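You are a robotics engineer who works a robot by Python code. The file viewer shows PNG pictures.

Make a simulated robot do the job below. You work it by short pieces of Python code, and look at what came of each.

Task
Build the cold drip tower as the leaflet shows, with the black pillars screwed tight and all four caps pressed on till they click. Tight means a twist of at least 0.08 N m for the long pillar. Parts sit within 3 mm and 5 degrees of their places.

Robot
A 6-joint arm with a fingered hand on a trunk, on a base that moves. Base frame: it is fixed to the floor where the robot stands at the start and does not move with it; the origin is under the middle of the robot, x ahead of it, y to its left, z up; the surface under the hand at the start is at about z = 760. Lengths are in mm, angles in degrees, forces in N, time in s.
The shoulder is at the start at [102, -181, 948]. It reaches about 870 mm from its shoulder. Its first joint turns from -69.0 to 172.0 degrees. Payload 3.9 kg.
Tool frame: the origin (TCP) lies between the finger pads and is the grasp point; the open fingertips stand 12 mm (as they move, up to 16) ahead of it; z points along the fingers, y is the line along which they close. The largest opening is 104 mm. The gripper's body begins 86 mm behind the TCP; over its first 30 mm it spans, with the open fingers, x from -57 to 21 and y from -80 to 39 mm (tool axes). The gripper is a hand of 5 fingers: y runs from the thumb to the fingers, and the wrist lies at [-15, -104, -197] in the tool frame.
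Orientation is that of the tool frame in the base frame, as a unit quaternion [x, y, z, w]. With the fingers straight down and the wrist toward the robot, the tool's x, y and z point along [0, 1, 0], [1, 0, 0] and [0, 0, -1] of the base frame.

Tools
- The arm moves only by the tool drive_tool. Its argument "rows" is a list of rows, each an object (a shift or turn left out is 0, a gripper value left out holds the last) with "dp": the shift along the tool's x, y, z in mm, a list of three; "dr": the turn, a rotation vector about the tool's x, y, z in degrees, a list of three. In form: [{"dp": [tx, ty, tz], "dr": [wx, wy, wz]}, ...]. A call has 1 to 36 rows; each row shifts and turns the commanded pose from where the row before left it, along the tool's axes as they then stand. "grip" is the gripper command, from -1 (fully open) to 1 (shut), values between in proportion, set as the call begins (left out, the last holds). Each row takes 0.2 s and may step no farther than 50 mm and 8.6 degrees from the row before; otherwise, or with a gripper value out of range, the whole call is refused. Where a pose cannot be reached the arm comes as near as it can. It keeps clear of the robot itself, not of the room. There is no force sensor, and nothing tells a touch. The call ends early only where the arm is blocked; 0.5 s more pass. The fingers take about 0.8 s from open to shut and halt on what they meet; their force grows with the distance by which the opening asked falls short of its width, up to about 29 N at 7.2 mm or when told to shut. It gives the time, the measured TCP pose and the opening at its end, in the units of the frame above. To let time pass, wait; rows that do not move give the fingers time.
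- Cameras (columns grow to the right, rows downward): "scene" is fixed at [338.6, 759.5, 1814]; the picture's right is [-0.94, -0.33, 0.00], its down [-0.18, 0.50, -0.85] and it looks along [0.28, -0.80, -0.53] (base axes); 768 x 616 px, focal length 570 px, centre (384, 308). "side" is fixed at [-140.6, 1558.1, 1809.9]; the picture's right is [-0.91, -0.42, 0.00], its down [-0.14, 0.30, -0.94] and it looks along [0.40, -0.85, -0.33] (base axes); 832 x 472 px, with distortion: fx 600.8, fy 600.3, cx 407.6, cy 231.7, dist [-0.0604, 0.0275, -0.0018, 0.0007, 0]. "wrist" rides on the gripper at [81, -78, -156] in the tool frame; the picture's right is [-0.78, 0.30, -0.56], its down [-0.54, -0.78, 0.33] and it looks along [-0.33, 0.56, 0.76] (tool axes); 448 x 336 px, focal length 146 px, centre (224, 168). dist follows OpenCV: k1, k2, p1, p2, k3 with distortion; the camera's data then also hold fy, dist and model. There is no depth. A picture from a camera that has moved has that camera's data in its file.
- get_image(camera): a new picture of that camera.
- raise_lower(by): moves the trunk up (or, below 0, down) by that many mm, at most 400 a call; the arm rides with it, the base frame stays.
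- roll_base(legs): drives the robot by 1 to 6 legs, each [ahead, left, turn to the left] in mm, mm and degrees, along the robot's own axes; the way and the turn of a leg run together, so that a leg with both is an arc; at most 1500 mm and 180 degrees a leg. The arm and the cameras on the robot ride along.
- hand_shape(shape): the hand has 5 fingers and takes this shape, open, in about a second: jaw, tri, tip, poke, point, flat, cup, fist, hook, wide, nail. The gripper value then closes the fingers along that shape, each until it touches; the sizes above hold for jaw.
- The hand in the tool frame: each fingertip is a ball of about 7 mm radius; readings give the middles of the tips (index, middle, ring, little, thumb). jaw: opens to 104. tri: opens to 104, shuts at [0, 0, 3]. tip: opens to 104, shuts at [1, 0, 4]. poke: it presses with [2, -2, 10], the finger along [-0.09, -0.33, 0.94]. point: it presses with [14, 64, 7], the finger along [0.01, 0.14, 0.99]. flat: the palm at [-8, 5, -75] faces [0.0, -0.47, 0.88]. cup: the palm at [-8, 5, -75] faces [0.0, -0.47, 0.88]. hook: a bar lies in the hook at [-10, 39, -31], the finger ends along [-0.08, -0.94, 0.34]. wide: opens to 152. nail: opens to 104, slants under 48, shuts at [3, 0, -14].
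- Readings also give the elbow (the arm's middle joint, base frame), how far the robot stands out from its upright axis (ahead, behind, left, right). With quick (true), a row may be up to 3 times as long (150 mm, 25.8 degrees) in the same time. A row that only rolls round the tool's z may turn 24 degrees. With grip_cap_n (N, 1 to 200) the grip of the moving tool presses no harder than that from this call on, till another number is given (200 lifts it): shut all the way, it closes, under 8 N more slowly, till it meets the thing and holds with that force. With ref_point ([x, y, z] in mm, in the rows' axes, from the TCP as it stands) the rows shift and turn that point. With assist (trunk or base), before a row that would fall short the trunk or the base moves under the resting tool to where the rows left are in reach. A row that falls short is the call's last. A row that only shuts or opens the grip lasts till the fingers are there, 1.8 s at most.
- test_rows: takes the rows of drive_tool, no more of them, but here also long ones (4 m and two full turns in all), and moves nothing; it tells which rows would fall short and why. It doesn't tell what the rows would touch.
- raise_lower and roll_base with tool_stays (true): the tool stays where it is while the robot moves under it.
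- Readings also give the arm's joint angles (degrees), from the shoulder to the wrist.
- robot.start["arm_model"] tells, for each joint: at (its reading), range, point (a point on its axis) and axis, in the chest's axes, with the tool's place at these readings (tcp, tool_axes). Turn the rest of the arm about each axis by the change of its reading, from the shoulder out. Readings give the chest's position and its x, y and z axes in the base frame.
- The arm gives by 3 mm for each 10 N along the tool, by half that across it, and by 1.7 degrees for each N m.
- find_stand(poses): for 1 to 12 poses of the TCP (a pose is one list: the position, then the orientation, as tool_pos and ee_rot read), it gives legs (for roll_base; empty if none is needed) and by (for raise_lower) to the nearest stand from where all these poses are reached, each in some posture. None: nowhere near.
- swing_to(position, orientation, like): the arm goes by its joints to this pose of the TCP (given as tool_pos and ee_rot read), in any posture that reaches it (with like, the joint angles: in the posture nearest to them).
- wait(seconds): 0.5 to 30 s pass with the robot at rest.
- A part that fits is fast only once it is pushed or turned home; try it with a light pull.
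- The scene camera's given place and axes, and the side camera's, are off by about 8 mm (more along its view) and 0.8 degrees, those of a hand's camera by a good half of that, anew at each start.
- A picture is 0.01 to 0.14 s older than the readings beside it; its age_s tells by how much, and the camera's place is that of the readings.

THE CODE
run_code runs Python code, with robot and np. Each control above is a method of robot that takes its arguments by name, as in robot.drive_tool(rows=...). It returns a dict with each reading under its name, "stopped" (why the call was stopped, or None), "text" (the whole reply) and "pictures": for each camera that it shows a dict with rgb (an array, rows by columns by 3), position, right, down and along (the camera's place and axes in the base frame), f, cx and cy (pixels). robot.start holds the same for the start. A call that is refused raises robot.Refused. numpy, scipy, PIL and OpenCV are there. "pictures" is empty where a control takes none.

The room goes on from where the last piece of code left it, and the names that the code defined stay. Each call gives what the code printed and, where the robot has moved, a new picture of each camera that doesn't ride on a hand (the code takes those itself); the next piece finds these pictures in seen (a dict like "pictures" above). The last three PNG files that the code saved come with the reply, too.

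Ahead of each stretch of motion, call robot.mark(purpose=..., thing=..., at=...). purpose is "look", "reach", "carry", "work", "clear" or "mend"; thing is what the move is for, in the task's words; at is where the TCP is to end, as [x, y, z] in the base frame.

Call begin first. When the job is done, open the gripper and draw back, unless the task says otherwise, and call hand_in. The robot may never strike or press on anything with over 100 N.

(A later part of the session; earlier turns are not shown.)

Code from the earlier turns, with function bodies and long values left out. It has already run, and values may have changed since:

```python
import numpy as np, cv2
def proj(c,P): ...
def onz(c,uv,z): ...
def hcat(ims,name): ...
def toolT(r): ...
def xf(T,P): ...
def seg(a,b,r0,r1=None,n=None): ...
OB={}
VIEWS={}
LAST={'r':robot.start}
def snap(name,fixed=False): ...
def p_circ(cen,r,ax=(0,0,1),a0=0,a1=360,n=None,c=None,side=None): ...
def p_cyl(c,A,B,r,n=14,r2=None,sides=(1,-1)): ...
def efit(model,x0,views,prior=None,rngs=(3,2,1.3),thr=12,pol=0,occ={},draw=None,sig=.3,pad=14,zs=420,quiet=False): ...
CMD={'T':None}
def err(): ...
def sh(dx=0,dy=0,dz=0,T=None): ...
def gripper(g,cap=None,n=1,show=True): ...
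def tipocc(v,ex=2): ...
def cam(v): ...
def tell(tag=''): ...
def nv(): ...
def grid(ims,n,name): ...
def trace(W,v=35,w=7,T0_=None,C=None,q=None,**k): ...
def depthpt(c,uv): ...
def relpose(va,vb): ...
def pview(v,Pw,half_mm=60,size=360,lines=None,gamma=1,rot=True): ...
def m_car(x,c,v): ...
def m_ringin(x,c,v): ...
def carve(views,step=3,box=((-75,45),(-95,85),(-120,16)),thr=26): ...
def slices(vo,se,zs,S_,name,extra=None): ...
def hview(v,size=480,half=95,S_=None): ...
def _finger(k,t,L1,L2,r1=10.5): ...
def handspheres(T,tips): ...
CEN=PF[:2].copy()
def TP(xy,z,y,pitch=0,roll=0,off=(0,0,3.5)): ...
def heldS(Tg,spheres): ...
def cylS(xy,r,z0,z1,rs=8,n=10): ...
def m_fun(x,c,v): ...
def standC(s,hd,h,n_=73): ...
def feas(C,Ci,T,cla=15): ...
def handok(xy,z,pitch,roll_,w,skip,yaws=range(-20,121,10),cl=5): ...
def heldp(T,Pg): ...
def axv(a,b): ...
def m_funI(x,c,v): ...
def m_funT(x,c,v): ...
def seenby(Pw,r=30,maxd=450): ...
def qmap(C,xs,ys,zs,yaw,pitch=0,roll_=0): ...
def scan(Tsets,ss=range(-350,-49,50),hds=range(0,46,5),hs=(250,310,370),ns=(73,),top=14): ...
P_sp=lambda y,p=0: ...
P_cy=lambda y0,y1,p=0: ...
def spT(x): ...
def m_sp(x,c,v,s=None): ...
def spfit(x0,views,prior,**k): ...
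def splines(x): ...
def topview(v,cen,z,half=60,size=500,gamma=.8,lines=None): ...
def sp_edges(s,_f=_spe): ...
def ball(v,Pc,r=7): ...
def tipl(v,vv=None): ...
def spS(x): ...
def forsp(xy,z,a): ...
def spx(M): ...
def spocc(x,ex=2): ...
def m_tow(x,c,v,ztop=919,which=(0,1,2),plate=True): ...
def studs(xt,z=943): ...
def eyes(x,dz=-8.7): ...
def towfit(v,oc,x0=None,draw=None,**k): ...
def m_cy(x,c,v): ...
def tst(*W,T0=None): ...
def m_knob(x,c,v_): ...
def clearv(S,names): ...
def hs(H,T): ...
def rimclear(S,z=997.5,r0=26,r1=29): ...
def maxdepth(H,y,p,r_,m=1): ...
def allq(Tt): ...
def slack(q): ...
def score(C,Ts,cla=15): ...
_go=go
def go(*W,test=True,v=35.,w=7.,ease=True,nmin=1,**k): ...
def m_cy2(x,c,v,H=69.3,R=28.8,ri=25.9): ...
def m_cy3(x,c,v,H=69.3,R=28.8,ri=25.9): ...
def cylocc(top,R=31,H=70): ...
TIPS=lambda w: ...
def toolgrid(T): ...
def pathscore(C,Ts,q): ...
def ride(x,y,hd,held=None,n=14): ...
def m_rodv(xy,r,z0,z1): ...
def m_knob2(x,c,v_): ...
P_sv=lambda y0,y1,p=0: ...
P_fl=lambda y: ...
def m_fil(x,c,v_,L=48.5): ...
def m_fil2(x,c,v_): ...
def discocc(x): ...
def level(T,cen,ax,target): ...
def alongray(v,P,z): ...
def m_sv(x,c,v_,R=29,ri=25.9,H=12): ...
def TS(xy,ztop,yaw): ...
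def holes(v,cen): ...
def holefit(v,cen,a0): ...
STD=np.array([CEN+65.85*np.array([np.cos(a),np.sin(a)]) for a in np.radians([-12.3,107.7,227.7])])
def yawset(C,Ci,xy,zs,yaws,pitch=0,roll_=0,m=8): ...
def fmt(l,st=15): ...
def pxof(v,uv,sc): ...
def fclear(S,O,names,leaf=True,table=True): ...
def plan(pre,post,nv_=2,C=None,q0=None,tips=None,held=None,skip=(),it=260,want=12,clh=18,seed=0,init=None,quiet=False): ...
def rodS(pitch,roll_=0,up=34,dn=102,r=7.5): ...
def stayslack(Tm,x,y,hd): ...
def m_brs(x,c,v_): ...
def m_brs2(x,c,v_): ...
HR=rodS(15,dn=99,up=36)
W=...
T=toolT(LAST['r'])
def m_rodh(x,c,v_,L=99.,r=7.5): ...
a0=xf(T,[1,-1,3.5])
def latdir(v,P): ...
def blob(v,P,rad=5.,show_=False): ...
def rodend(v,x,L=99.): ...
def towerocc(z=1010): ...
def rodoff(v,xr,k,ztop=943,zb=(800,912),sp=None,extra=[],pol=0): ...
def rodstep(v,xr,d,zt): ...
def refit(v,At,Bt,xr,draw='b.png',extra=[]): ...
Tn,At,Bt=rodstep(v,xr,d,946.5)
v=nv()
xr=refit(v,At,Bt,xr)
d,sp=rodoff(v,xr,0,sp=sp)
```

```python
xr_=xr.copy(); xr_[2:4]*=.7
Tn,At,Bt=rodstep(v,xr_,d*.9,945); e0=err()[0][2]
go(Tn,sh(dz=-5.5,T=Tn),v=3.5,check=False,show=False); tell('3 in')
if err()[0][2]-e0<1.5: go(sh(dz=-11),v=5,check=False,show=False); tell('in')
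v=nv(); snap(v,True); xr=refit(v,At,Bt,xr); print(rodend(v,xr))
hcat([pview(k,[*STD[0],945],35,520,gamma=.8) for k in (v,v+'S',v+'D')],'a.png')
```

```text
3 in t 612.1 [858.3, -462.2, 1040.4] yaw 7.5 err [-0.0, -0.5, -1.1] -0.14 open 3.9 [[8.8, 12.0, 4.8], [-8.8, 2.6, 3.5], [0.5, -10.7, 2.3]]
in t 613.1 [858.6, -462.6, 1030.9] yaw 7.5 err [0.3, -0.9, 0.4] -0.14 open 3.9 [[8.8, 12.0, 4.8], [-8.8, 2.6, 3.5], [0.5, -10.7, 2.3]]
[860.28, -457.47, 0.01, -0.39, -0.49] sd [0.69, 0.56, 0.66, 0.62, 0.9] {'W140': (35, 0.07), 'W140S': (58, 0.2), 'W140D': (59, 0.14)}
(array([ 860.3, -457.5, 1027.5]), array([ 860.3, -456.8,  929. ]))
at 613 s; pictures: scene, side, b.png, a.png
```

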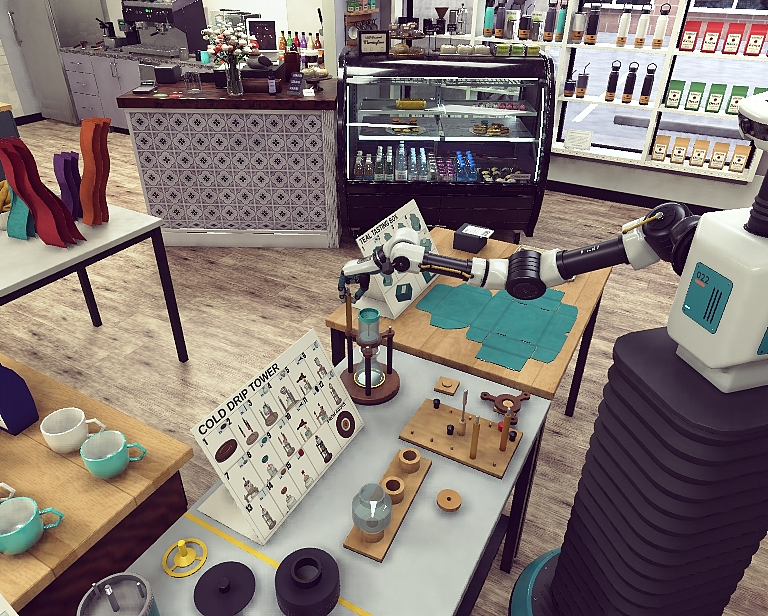

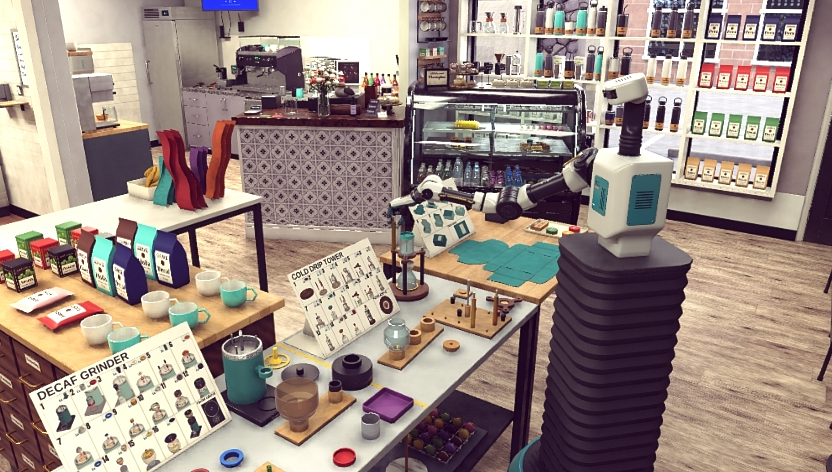

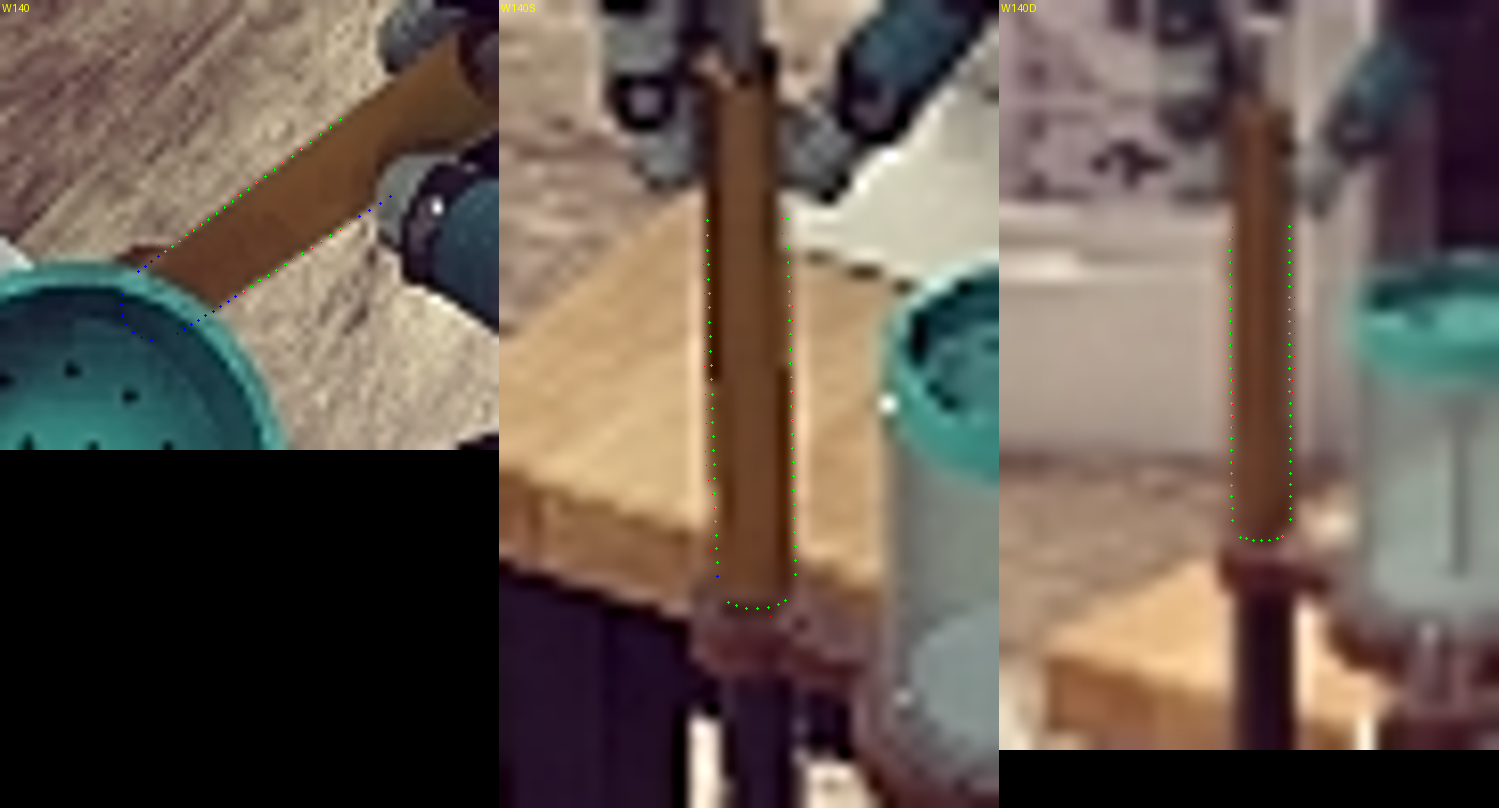

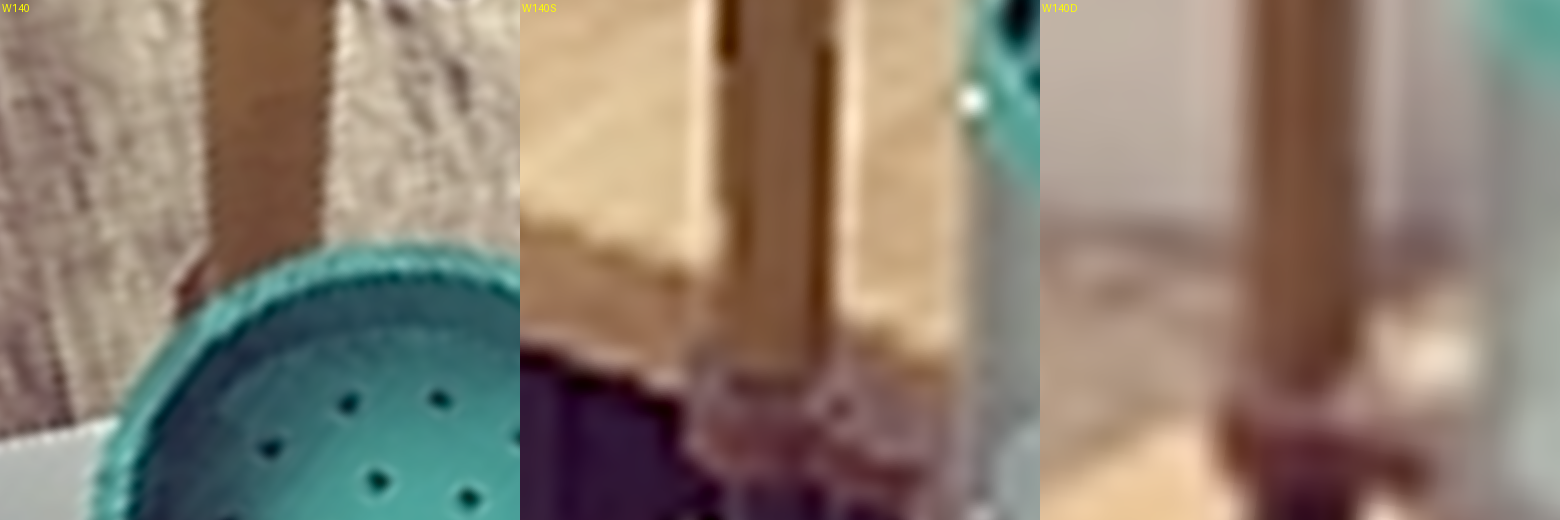

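```python
import inspect
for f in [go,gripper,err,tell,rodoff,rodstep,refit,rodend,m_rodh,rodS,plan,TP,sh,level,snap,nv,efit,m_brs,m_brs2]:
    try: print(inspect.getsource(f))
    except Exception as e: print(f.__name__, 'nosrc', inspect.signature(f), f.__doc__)
print(OB.keys())
tell(); print(err())
```

```text
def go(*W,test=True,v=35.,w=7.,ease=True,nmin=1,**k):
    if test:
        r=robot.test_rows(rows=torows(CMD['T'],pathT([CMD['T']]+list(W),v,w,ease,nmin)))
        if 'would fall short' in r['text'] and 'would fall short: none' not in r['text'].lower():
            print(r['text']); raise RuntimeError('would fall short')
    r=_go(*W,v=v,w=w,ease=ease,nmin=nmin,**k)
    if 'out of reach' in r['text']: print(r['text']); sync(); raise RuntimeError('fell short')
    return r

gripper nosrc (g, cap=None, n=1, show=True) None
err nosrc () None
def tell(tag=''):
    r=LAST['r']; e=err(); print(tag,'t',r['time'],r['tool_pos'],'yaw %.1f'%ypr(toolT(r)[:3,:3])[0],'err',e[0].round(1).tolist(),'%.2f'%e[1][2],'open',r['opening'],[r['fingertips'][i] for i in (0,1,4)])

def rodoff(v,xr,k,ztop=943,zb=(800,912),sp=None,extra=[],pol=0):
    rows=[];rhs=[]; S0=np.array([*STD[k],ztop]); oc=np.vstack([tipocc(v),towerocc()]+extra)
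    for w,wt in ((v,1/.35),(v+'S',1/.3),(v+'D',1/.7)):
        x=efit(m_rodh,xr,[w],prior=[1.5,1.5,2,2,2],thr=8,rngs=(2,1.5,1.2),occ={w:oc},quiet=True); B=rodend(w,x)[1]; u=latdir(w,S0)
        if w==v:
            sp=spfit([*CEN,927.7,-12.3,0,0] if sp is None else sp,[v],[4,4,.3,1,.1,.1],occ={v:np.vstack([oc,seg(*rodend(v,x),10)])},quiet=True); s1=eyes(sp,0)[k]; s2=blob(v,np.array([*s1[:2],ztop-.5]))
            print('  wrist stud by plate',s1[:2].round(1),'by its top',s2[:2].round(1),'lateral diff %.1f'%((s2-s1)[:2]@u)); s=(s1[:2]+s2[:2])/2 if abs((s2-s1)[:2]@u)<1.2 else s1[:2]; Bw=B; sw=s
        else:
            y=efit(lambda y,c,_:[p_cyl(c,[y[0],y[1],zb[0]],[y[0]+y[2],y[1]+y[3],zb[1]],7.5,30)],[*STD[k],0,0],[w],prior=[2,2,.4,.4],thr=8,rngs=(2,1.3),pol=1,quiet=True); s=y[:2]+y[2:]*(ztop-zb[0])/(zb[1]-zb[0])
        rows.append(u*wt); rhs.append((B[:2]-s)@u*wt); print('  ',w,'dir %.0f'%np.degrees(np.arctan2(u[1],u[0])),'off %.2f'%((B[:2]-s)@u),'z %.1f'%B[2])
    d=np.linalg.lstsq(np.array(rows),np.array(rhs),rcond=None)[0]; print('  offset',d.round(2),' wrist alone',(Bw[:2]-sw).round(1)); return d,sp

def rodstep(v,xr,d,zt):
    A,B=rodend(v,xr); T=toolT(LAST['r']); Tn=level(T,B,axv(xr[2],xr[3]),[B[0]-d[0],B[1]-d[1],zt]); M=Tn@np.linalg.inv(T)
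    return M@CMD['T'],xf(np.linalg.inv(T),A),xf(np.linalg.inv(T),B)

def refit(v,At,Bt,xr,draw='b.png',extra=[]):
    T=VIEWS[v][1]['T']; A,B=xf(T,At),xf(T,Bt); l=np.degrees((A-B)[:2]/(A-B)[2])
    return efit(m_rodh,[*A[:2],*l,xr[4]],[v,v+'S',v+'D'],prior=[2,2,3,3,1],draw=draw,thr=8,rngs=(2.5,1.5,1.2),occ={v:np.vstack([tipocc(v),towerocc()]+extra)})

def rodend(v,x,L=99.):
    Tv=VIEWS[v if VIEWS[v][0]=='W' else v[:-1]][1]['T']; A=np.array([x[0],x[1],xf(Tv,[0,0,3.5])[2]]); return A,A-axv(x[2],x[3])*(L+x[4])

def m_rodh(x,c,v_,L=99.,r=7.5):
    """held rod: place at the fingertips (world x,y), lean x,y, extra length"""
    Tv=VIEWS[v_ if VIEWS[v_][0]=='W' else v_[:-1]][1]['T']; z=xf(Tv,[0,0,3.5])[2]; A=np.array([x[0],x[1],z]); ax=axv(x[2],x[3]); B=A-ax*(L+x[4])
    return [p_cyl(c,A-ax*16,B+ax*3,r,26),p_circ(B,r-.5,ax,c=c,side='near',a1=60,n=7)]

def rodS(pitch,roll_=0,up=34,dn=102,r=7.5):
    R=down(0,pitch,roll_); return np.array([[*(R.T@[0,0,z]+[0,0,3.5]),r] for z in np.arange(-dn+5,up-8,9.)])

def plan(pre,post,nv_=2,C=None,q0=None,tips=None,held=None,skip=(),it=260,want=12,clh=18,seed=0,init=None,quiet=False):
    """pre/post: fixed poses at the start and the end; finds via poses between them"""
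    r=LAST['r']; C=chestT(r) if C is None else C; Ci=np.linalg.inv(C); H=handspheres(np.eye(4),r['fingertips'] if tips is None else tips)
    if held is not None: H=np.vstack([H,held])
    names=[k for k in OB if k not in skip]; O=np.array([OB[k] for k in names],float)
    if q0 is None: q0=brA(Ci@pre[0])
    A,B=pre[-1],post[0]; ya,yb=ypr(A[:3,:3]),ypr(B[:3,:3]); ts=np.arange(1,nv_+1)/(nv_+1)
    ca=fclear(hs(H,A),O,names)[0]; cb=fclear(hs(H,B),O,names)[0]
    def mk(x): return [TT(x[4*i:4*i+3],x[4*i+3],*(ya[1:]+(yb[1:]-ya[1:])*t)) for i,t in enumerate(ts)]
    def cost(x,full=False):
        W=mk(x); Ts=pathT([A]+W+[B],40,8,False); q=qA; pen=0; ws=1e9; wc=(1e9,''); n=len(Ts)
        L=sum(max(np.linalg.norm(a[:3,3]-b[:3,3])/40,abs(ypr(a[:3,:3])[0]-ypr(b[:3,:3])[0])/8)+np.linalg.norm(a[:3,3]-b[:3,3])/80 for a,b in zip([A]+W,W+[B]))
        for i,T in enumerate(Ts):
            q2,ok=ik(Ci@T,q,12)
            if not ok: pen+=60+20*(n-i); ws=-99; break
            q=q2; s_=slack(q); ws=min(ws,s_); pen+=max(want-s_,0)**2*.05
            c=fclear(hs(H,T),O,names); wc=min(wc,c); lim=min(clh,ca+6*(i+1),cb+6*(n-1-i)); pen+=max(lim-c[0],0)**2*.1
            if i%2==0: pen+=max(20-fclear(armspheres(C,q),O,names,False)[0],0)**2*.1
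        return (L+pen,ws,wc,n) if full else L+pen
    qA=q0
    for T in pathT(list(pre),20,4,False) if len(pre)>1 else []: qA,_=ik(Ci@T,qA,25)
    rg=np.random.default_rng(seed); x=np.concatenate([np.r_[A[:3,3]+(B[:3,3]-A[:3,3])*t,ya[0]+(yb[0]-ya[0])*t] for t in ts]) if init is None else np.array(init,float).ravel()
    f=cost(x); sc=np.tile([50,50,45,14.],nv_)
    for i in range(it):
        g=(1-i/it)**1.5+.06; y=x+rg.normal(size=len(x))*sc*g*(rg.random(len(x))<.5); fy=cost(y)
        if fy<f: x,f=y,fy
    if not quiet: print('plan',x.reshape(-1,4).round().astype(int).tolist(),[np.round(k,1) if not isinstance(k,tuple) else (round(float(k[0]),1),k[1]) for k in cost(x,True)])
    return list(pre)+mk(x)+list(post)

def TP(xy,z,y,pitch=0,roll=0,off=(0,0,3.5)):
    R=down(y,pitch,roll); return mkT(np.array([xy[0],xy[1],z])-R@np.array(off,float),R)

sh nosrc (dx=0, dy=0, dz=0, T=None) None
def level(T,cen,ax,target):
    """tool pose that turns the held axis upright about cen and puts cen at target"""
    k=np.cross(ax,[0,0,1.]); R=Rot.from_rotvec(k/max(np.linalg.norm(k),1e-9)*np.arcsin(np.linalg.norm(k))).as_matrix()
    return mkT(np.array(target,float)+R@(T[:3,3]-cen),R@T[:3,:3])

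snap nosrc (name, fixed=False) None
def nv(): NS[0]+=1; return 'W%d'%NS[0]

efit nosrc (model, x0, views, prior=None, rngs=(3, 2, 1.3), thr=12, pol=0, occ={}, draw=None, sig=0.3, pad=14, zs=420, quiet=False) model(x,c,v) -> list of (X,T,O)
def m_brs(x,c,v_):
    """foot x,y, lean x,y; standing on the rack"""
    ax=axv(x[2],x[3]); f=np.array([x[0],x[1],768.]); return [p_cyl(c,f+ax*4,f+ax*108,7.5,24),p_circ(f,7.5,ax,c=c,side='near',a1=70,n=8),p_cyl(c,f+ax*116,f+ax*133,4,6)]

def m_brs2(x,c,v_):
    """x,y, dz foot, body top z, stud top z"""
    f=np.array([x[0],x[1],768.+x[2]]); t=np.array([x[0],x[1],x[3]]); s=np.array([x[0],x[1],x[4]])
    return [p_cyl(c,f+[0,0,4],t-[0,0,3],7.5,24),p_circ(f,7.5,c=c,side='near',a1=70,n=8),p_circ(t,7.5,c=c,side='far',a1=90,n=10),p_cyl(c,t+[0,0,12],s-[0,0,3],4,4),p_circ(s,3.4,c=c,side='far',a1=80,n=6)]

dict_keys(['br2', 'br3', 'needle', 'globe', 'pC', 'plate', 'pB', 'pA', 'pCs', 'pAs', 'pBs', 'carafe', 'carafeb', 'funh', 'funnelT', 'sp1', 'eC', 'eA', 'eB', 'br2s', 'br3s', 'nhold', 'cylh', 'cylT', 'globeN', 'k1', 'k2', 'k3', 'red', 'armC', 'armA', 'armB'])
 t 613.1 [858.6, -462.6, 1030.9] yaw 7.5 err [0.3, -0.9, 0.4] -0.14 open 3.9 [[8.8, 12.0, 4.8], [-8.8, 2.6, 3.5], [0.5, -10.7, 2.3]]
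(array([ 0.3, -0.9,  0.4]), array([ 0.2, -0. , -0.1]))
at 613 s; pictures: none, as the robot has not moved
```

```python
import os,glob
print(sorted(glob.glob('*.png')))
v=nv(); snap(v,True)
from PIL import Image
for k in [v,v+'S',v+'D']: print(k, VIEWS[k][0], VIEWS[k][1].keys())
Image.fromarray(VIEWS[v+'S'][1]['rgb']).resize((1536,1232),Image.LANCZOS).save('a.png')
Image.fromarray(VIEWS[v][1]['rgb']).resize((1344,1008),Image.LANCZOS).save('b.png')
print(os.getcwd())
```

```text
['a.png', 'b.png', 'c.png']
W141 W dict_keys(['position', 'right', 'down', 'along', 'f', 'cx', 'cy', 'age_s', 'rgb', 'T', 'tips'])
W141S S dict_keys(['position', 'right', 'down', 'along', 'f', 'cx', 'cy', 'age_s', 'rgb', 'T'])
W141D D dict_keys(['position', 'right', 'down', 'along', 'f', 'cx', 'cy', 'fy', 'dist', 'model', 'age_s', 'rgb', 'T'])
/workdir/runs/start0
at 613 s; pictures: a.png, b.png
```

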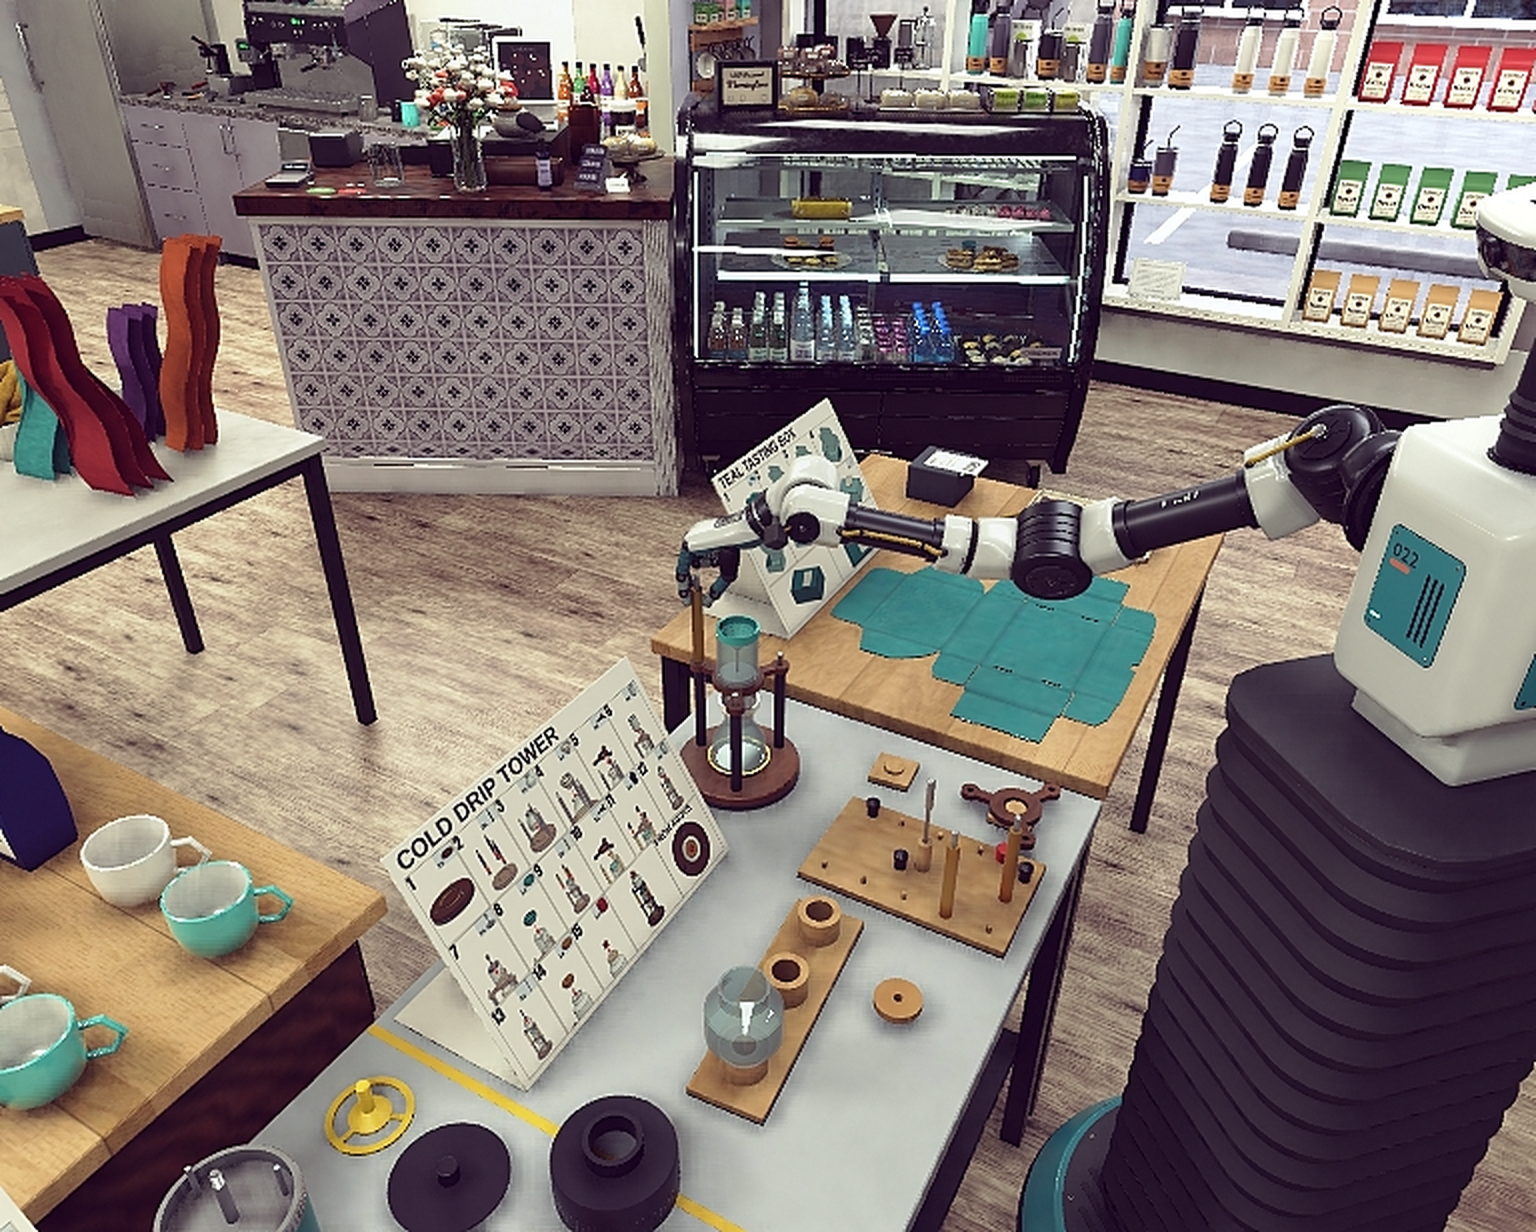

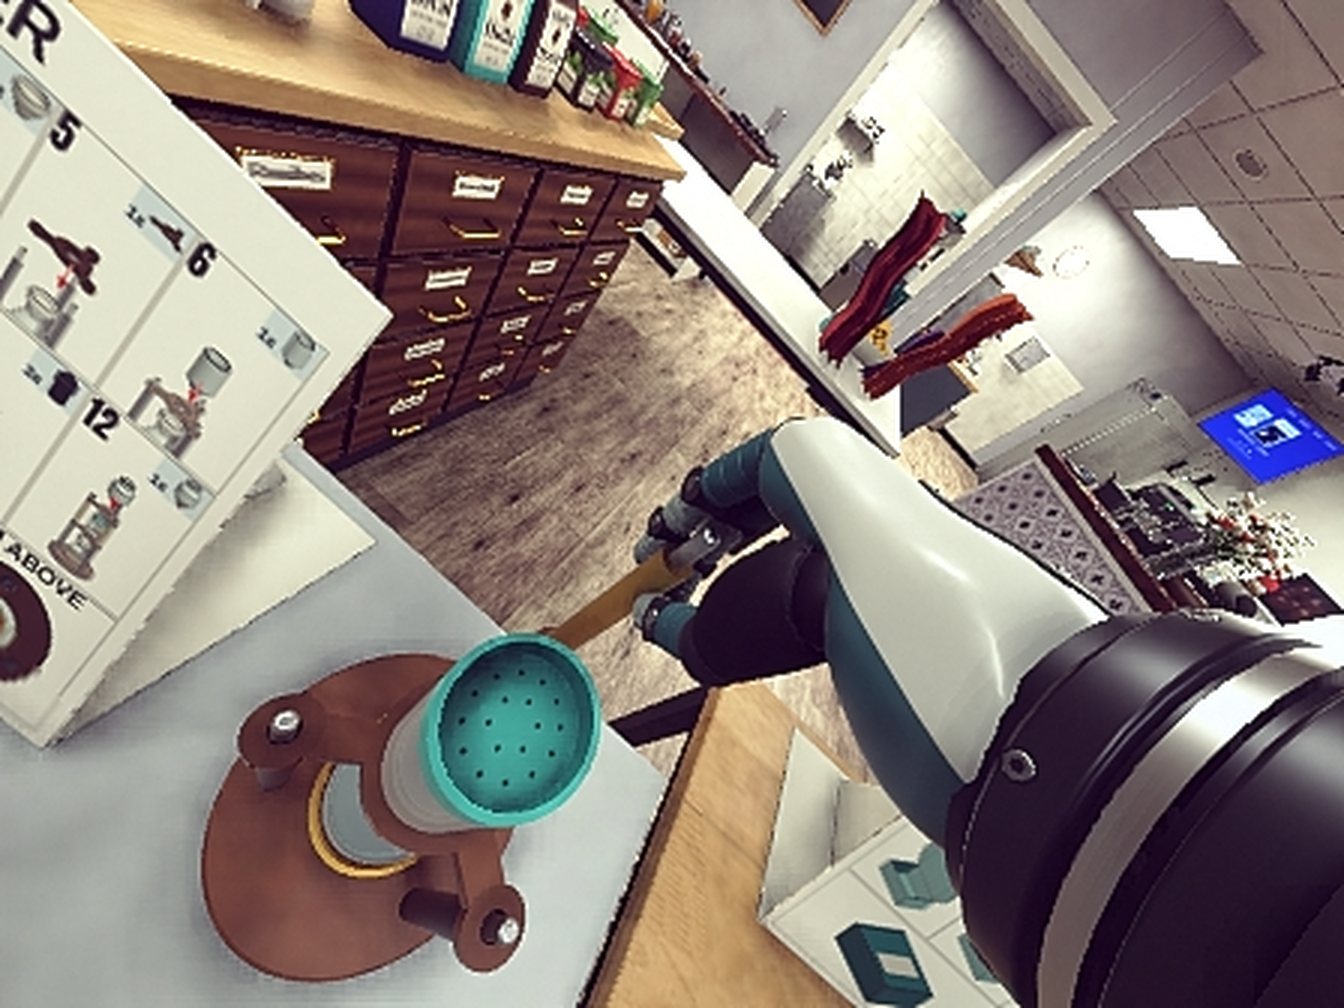

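```python
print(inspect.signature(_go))
T=toolT(LAST['r']); print('bottom',xf(T,Bt).round(1))
robot.mark(purpose='work',thing='brass pillar',at=[858.6,-462.6,1029.0])
r=go(sh(0,0,-3),v=3,check=False); tell('press'); print('bottom',xf(toolT(LAST['r']),Bt).round(1))
v=nv(); snap(v,True); xr2=refit(v,At,Bt,xr); print(xr2, rodend(v,xr2))
```

```text
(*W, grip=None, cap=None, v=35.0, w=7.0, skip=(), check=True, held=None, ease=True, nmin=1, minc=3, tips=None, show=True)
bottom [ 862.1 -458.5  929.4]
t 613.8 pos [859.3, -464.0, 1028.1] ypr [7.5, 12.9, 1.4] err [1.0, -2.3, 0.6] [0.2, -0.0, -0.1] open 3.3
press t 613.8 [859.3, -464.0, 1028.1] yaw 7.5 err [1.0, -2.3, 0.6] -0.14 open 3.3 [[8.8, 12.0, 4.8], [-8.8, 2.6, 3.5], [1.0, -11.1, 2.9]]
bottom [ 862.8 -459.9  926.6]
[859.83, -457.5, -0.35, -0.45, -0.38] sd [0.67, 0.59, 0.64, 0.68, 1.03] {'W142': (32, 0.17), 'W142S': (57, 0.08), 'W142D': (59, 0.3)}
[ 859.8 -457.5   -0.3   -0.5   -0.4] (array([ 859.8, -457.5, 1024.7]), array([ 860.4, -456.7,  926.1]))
at 614 s; pictures: scene, side, b.png
```

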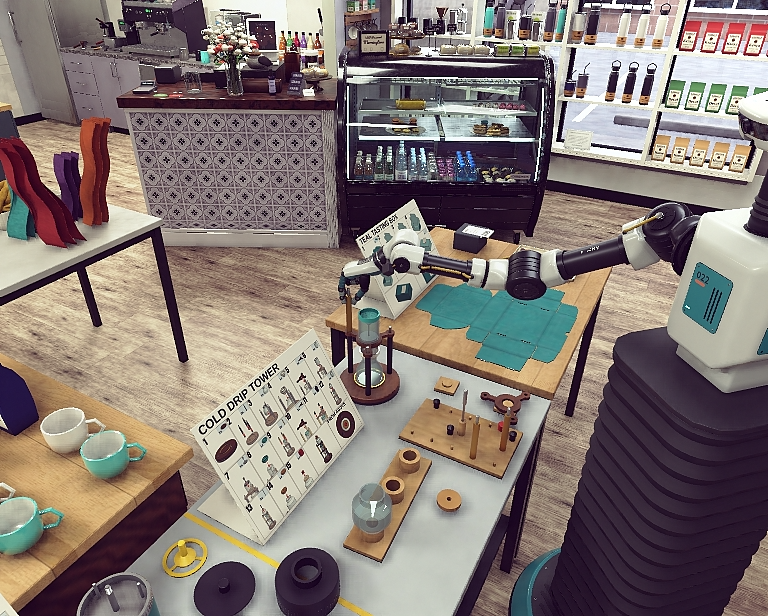

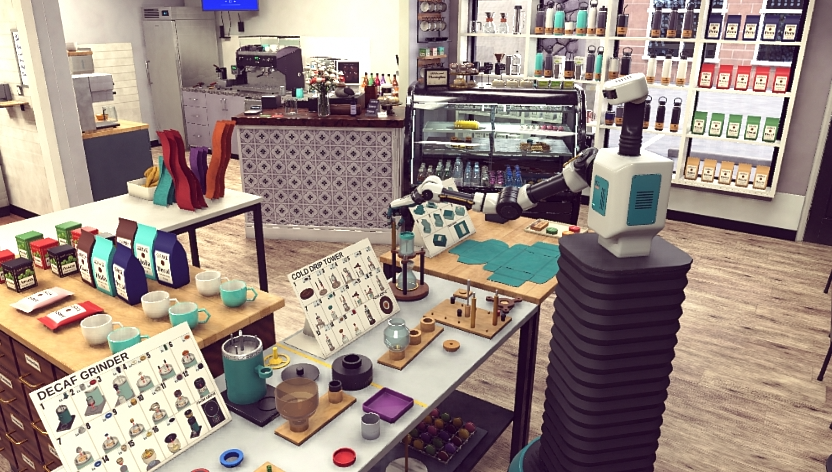

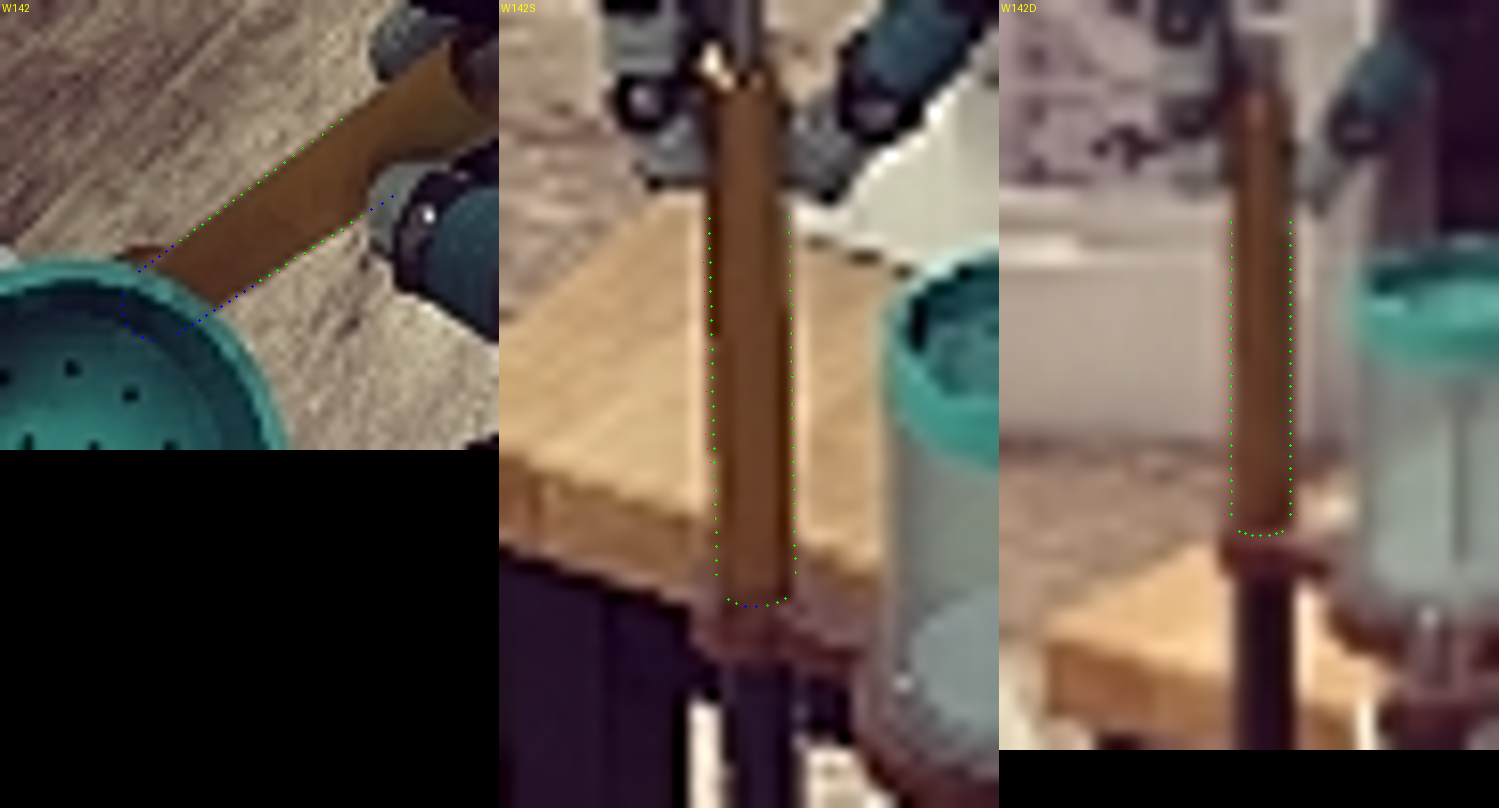

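```python
ims=[]
for w in ['W141S','W142S','W141D','W142D']:
    ims.append(pview(w,[860,-456,990],85,700))
for w in ['W141','W142']:
    ims.append(pview(w,[860,-456,1030],60,700))
grid(ims[:4],2,'a.png'); hcat(ims[4:],'b.png')
# sub-pixel shift of the pillar top in the scene view
import cv2
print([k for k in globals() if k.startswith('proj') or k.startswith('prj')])
```

```text
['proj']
at 614 s; pictures: a.png, b.png
```

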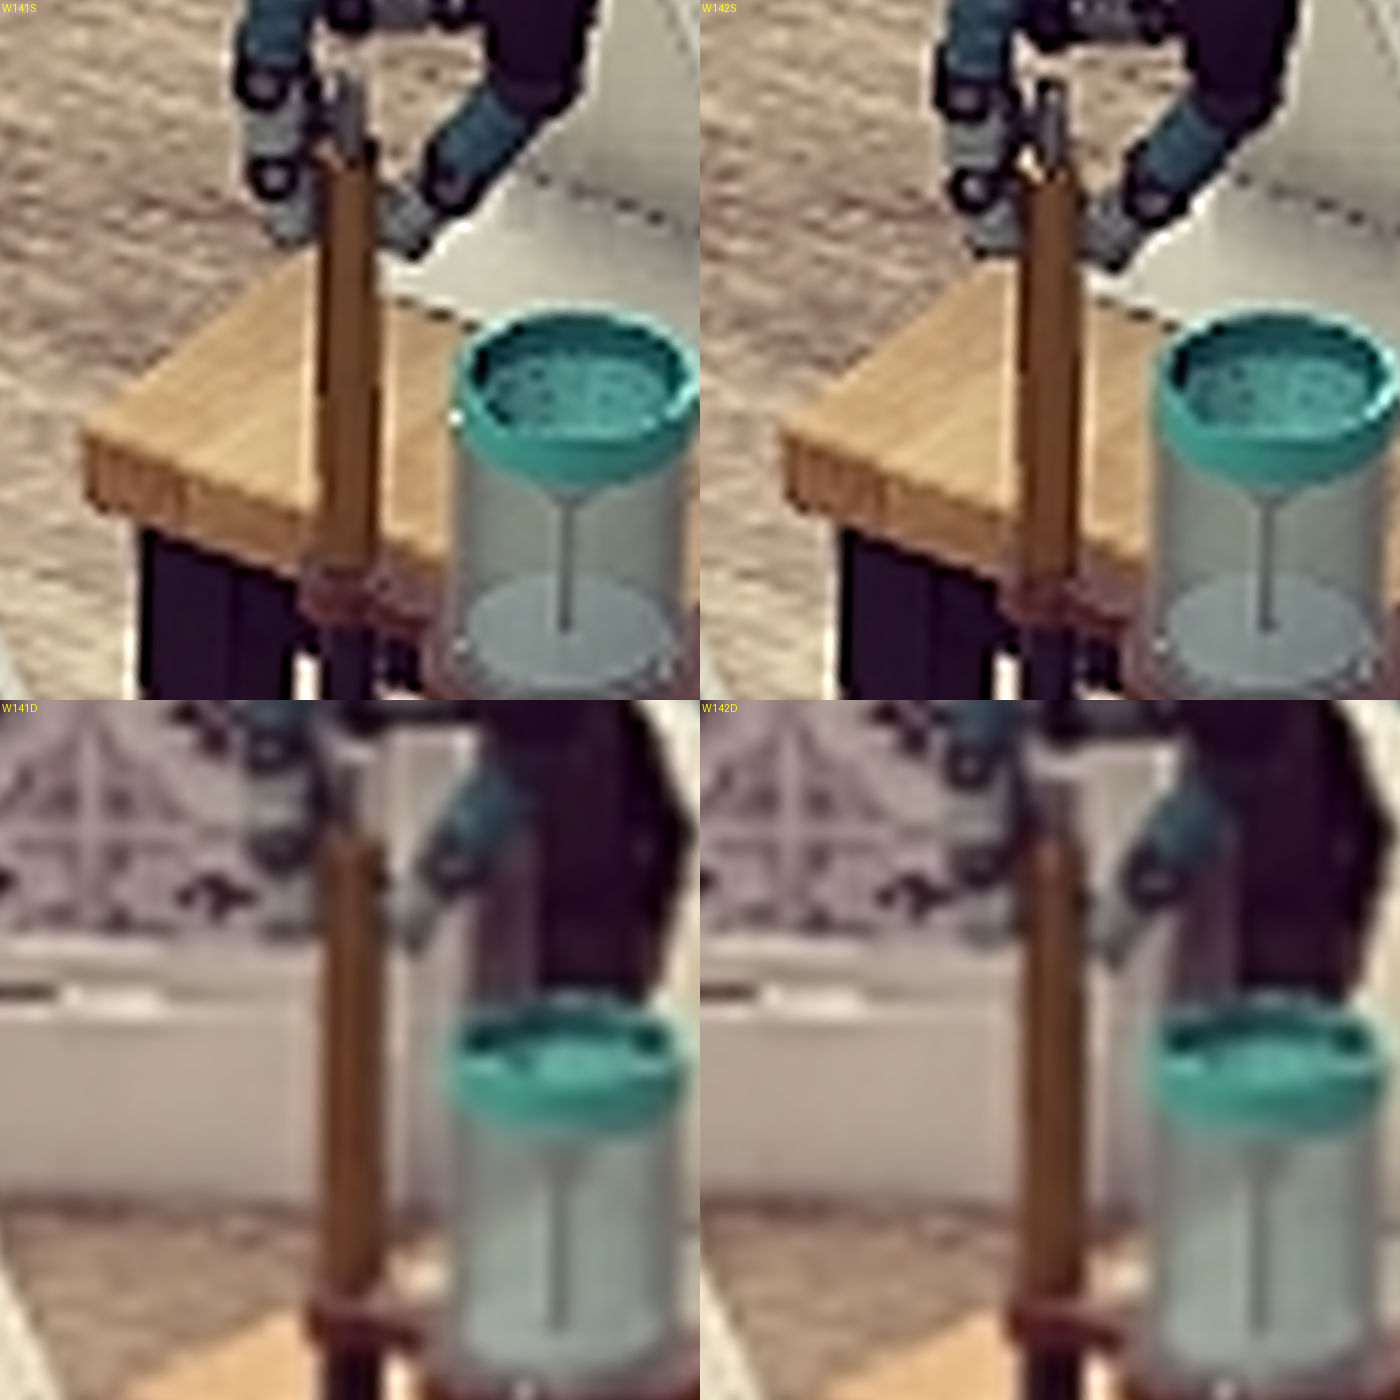

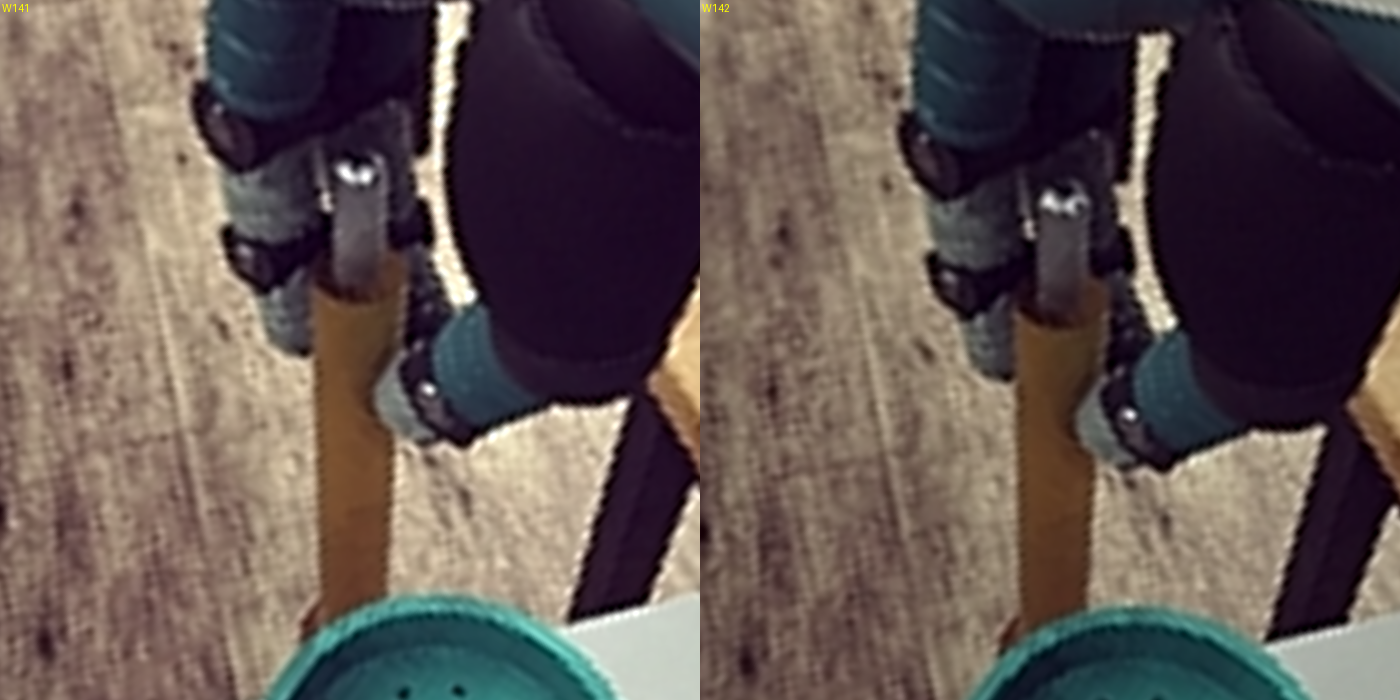

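```python
r=go(sh(0,0,-3),v=3,check=False); tell('press'); print('bottom',xf(toolT(LAST['r']),Bt).round(1))
v=nv(); snap(v,True)
ims=[pview(w,[860,-456,990],85,700) for w in ['W142S',v+'S']]+[pview(w,[860,-456,1030],60,700) for w in ['W142',v]]
grid(ims,2,'a.png')
```

```text
t 614.6 pos [859.2, -464.1, 1027.8] ypr [7.6, 13.0, 1.3] err [0.9, -2.4, 3.3] [0.1, -0.1, -0.1] open 4.3
press t 614.6 [859.2, -464.1, 1027.8] yaw 7.6 err [0.9, -2.4, 3.3] -0.07 open 4.3 [[10.1, 11.4, 4.2], [-8.8, 3.3, 3.4], [1.0, -11.1, 2.9]]
bottom [ 862.8 -460.1  926.3]
at 615 s; pictures: scene, side, a.png
```

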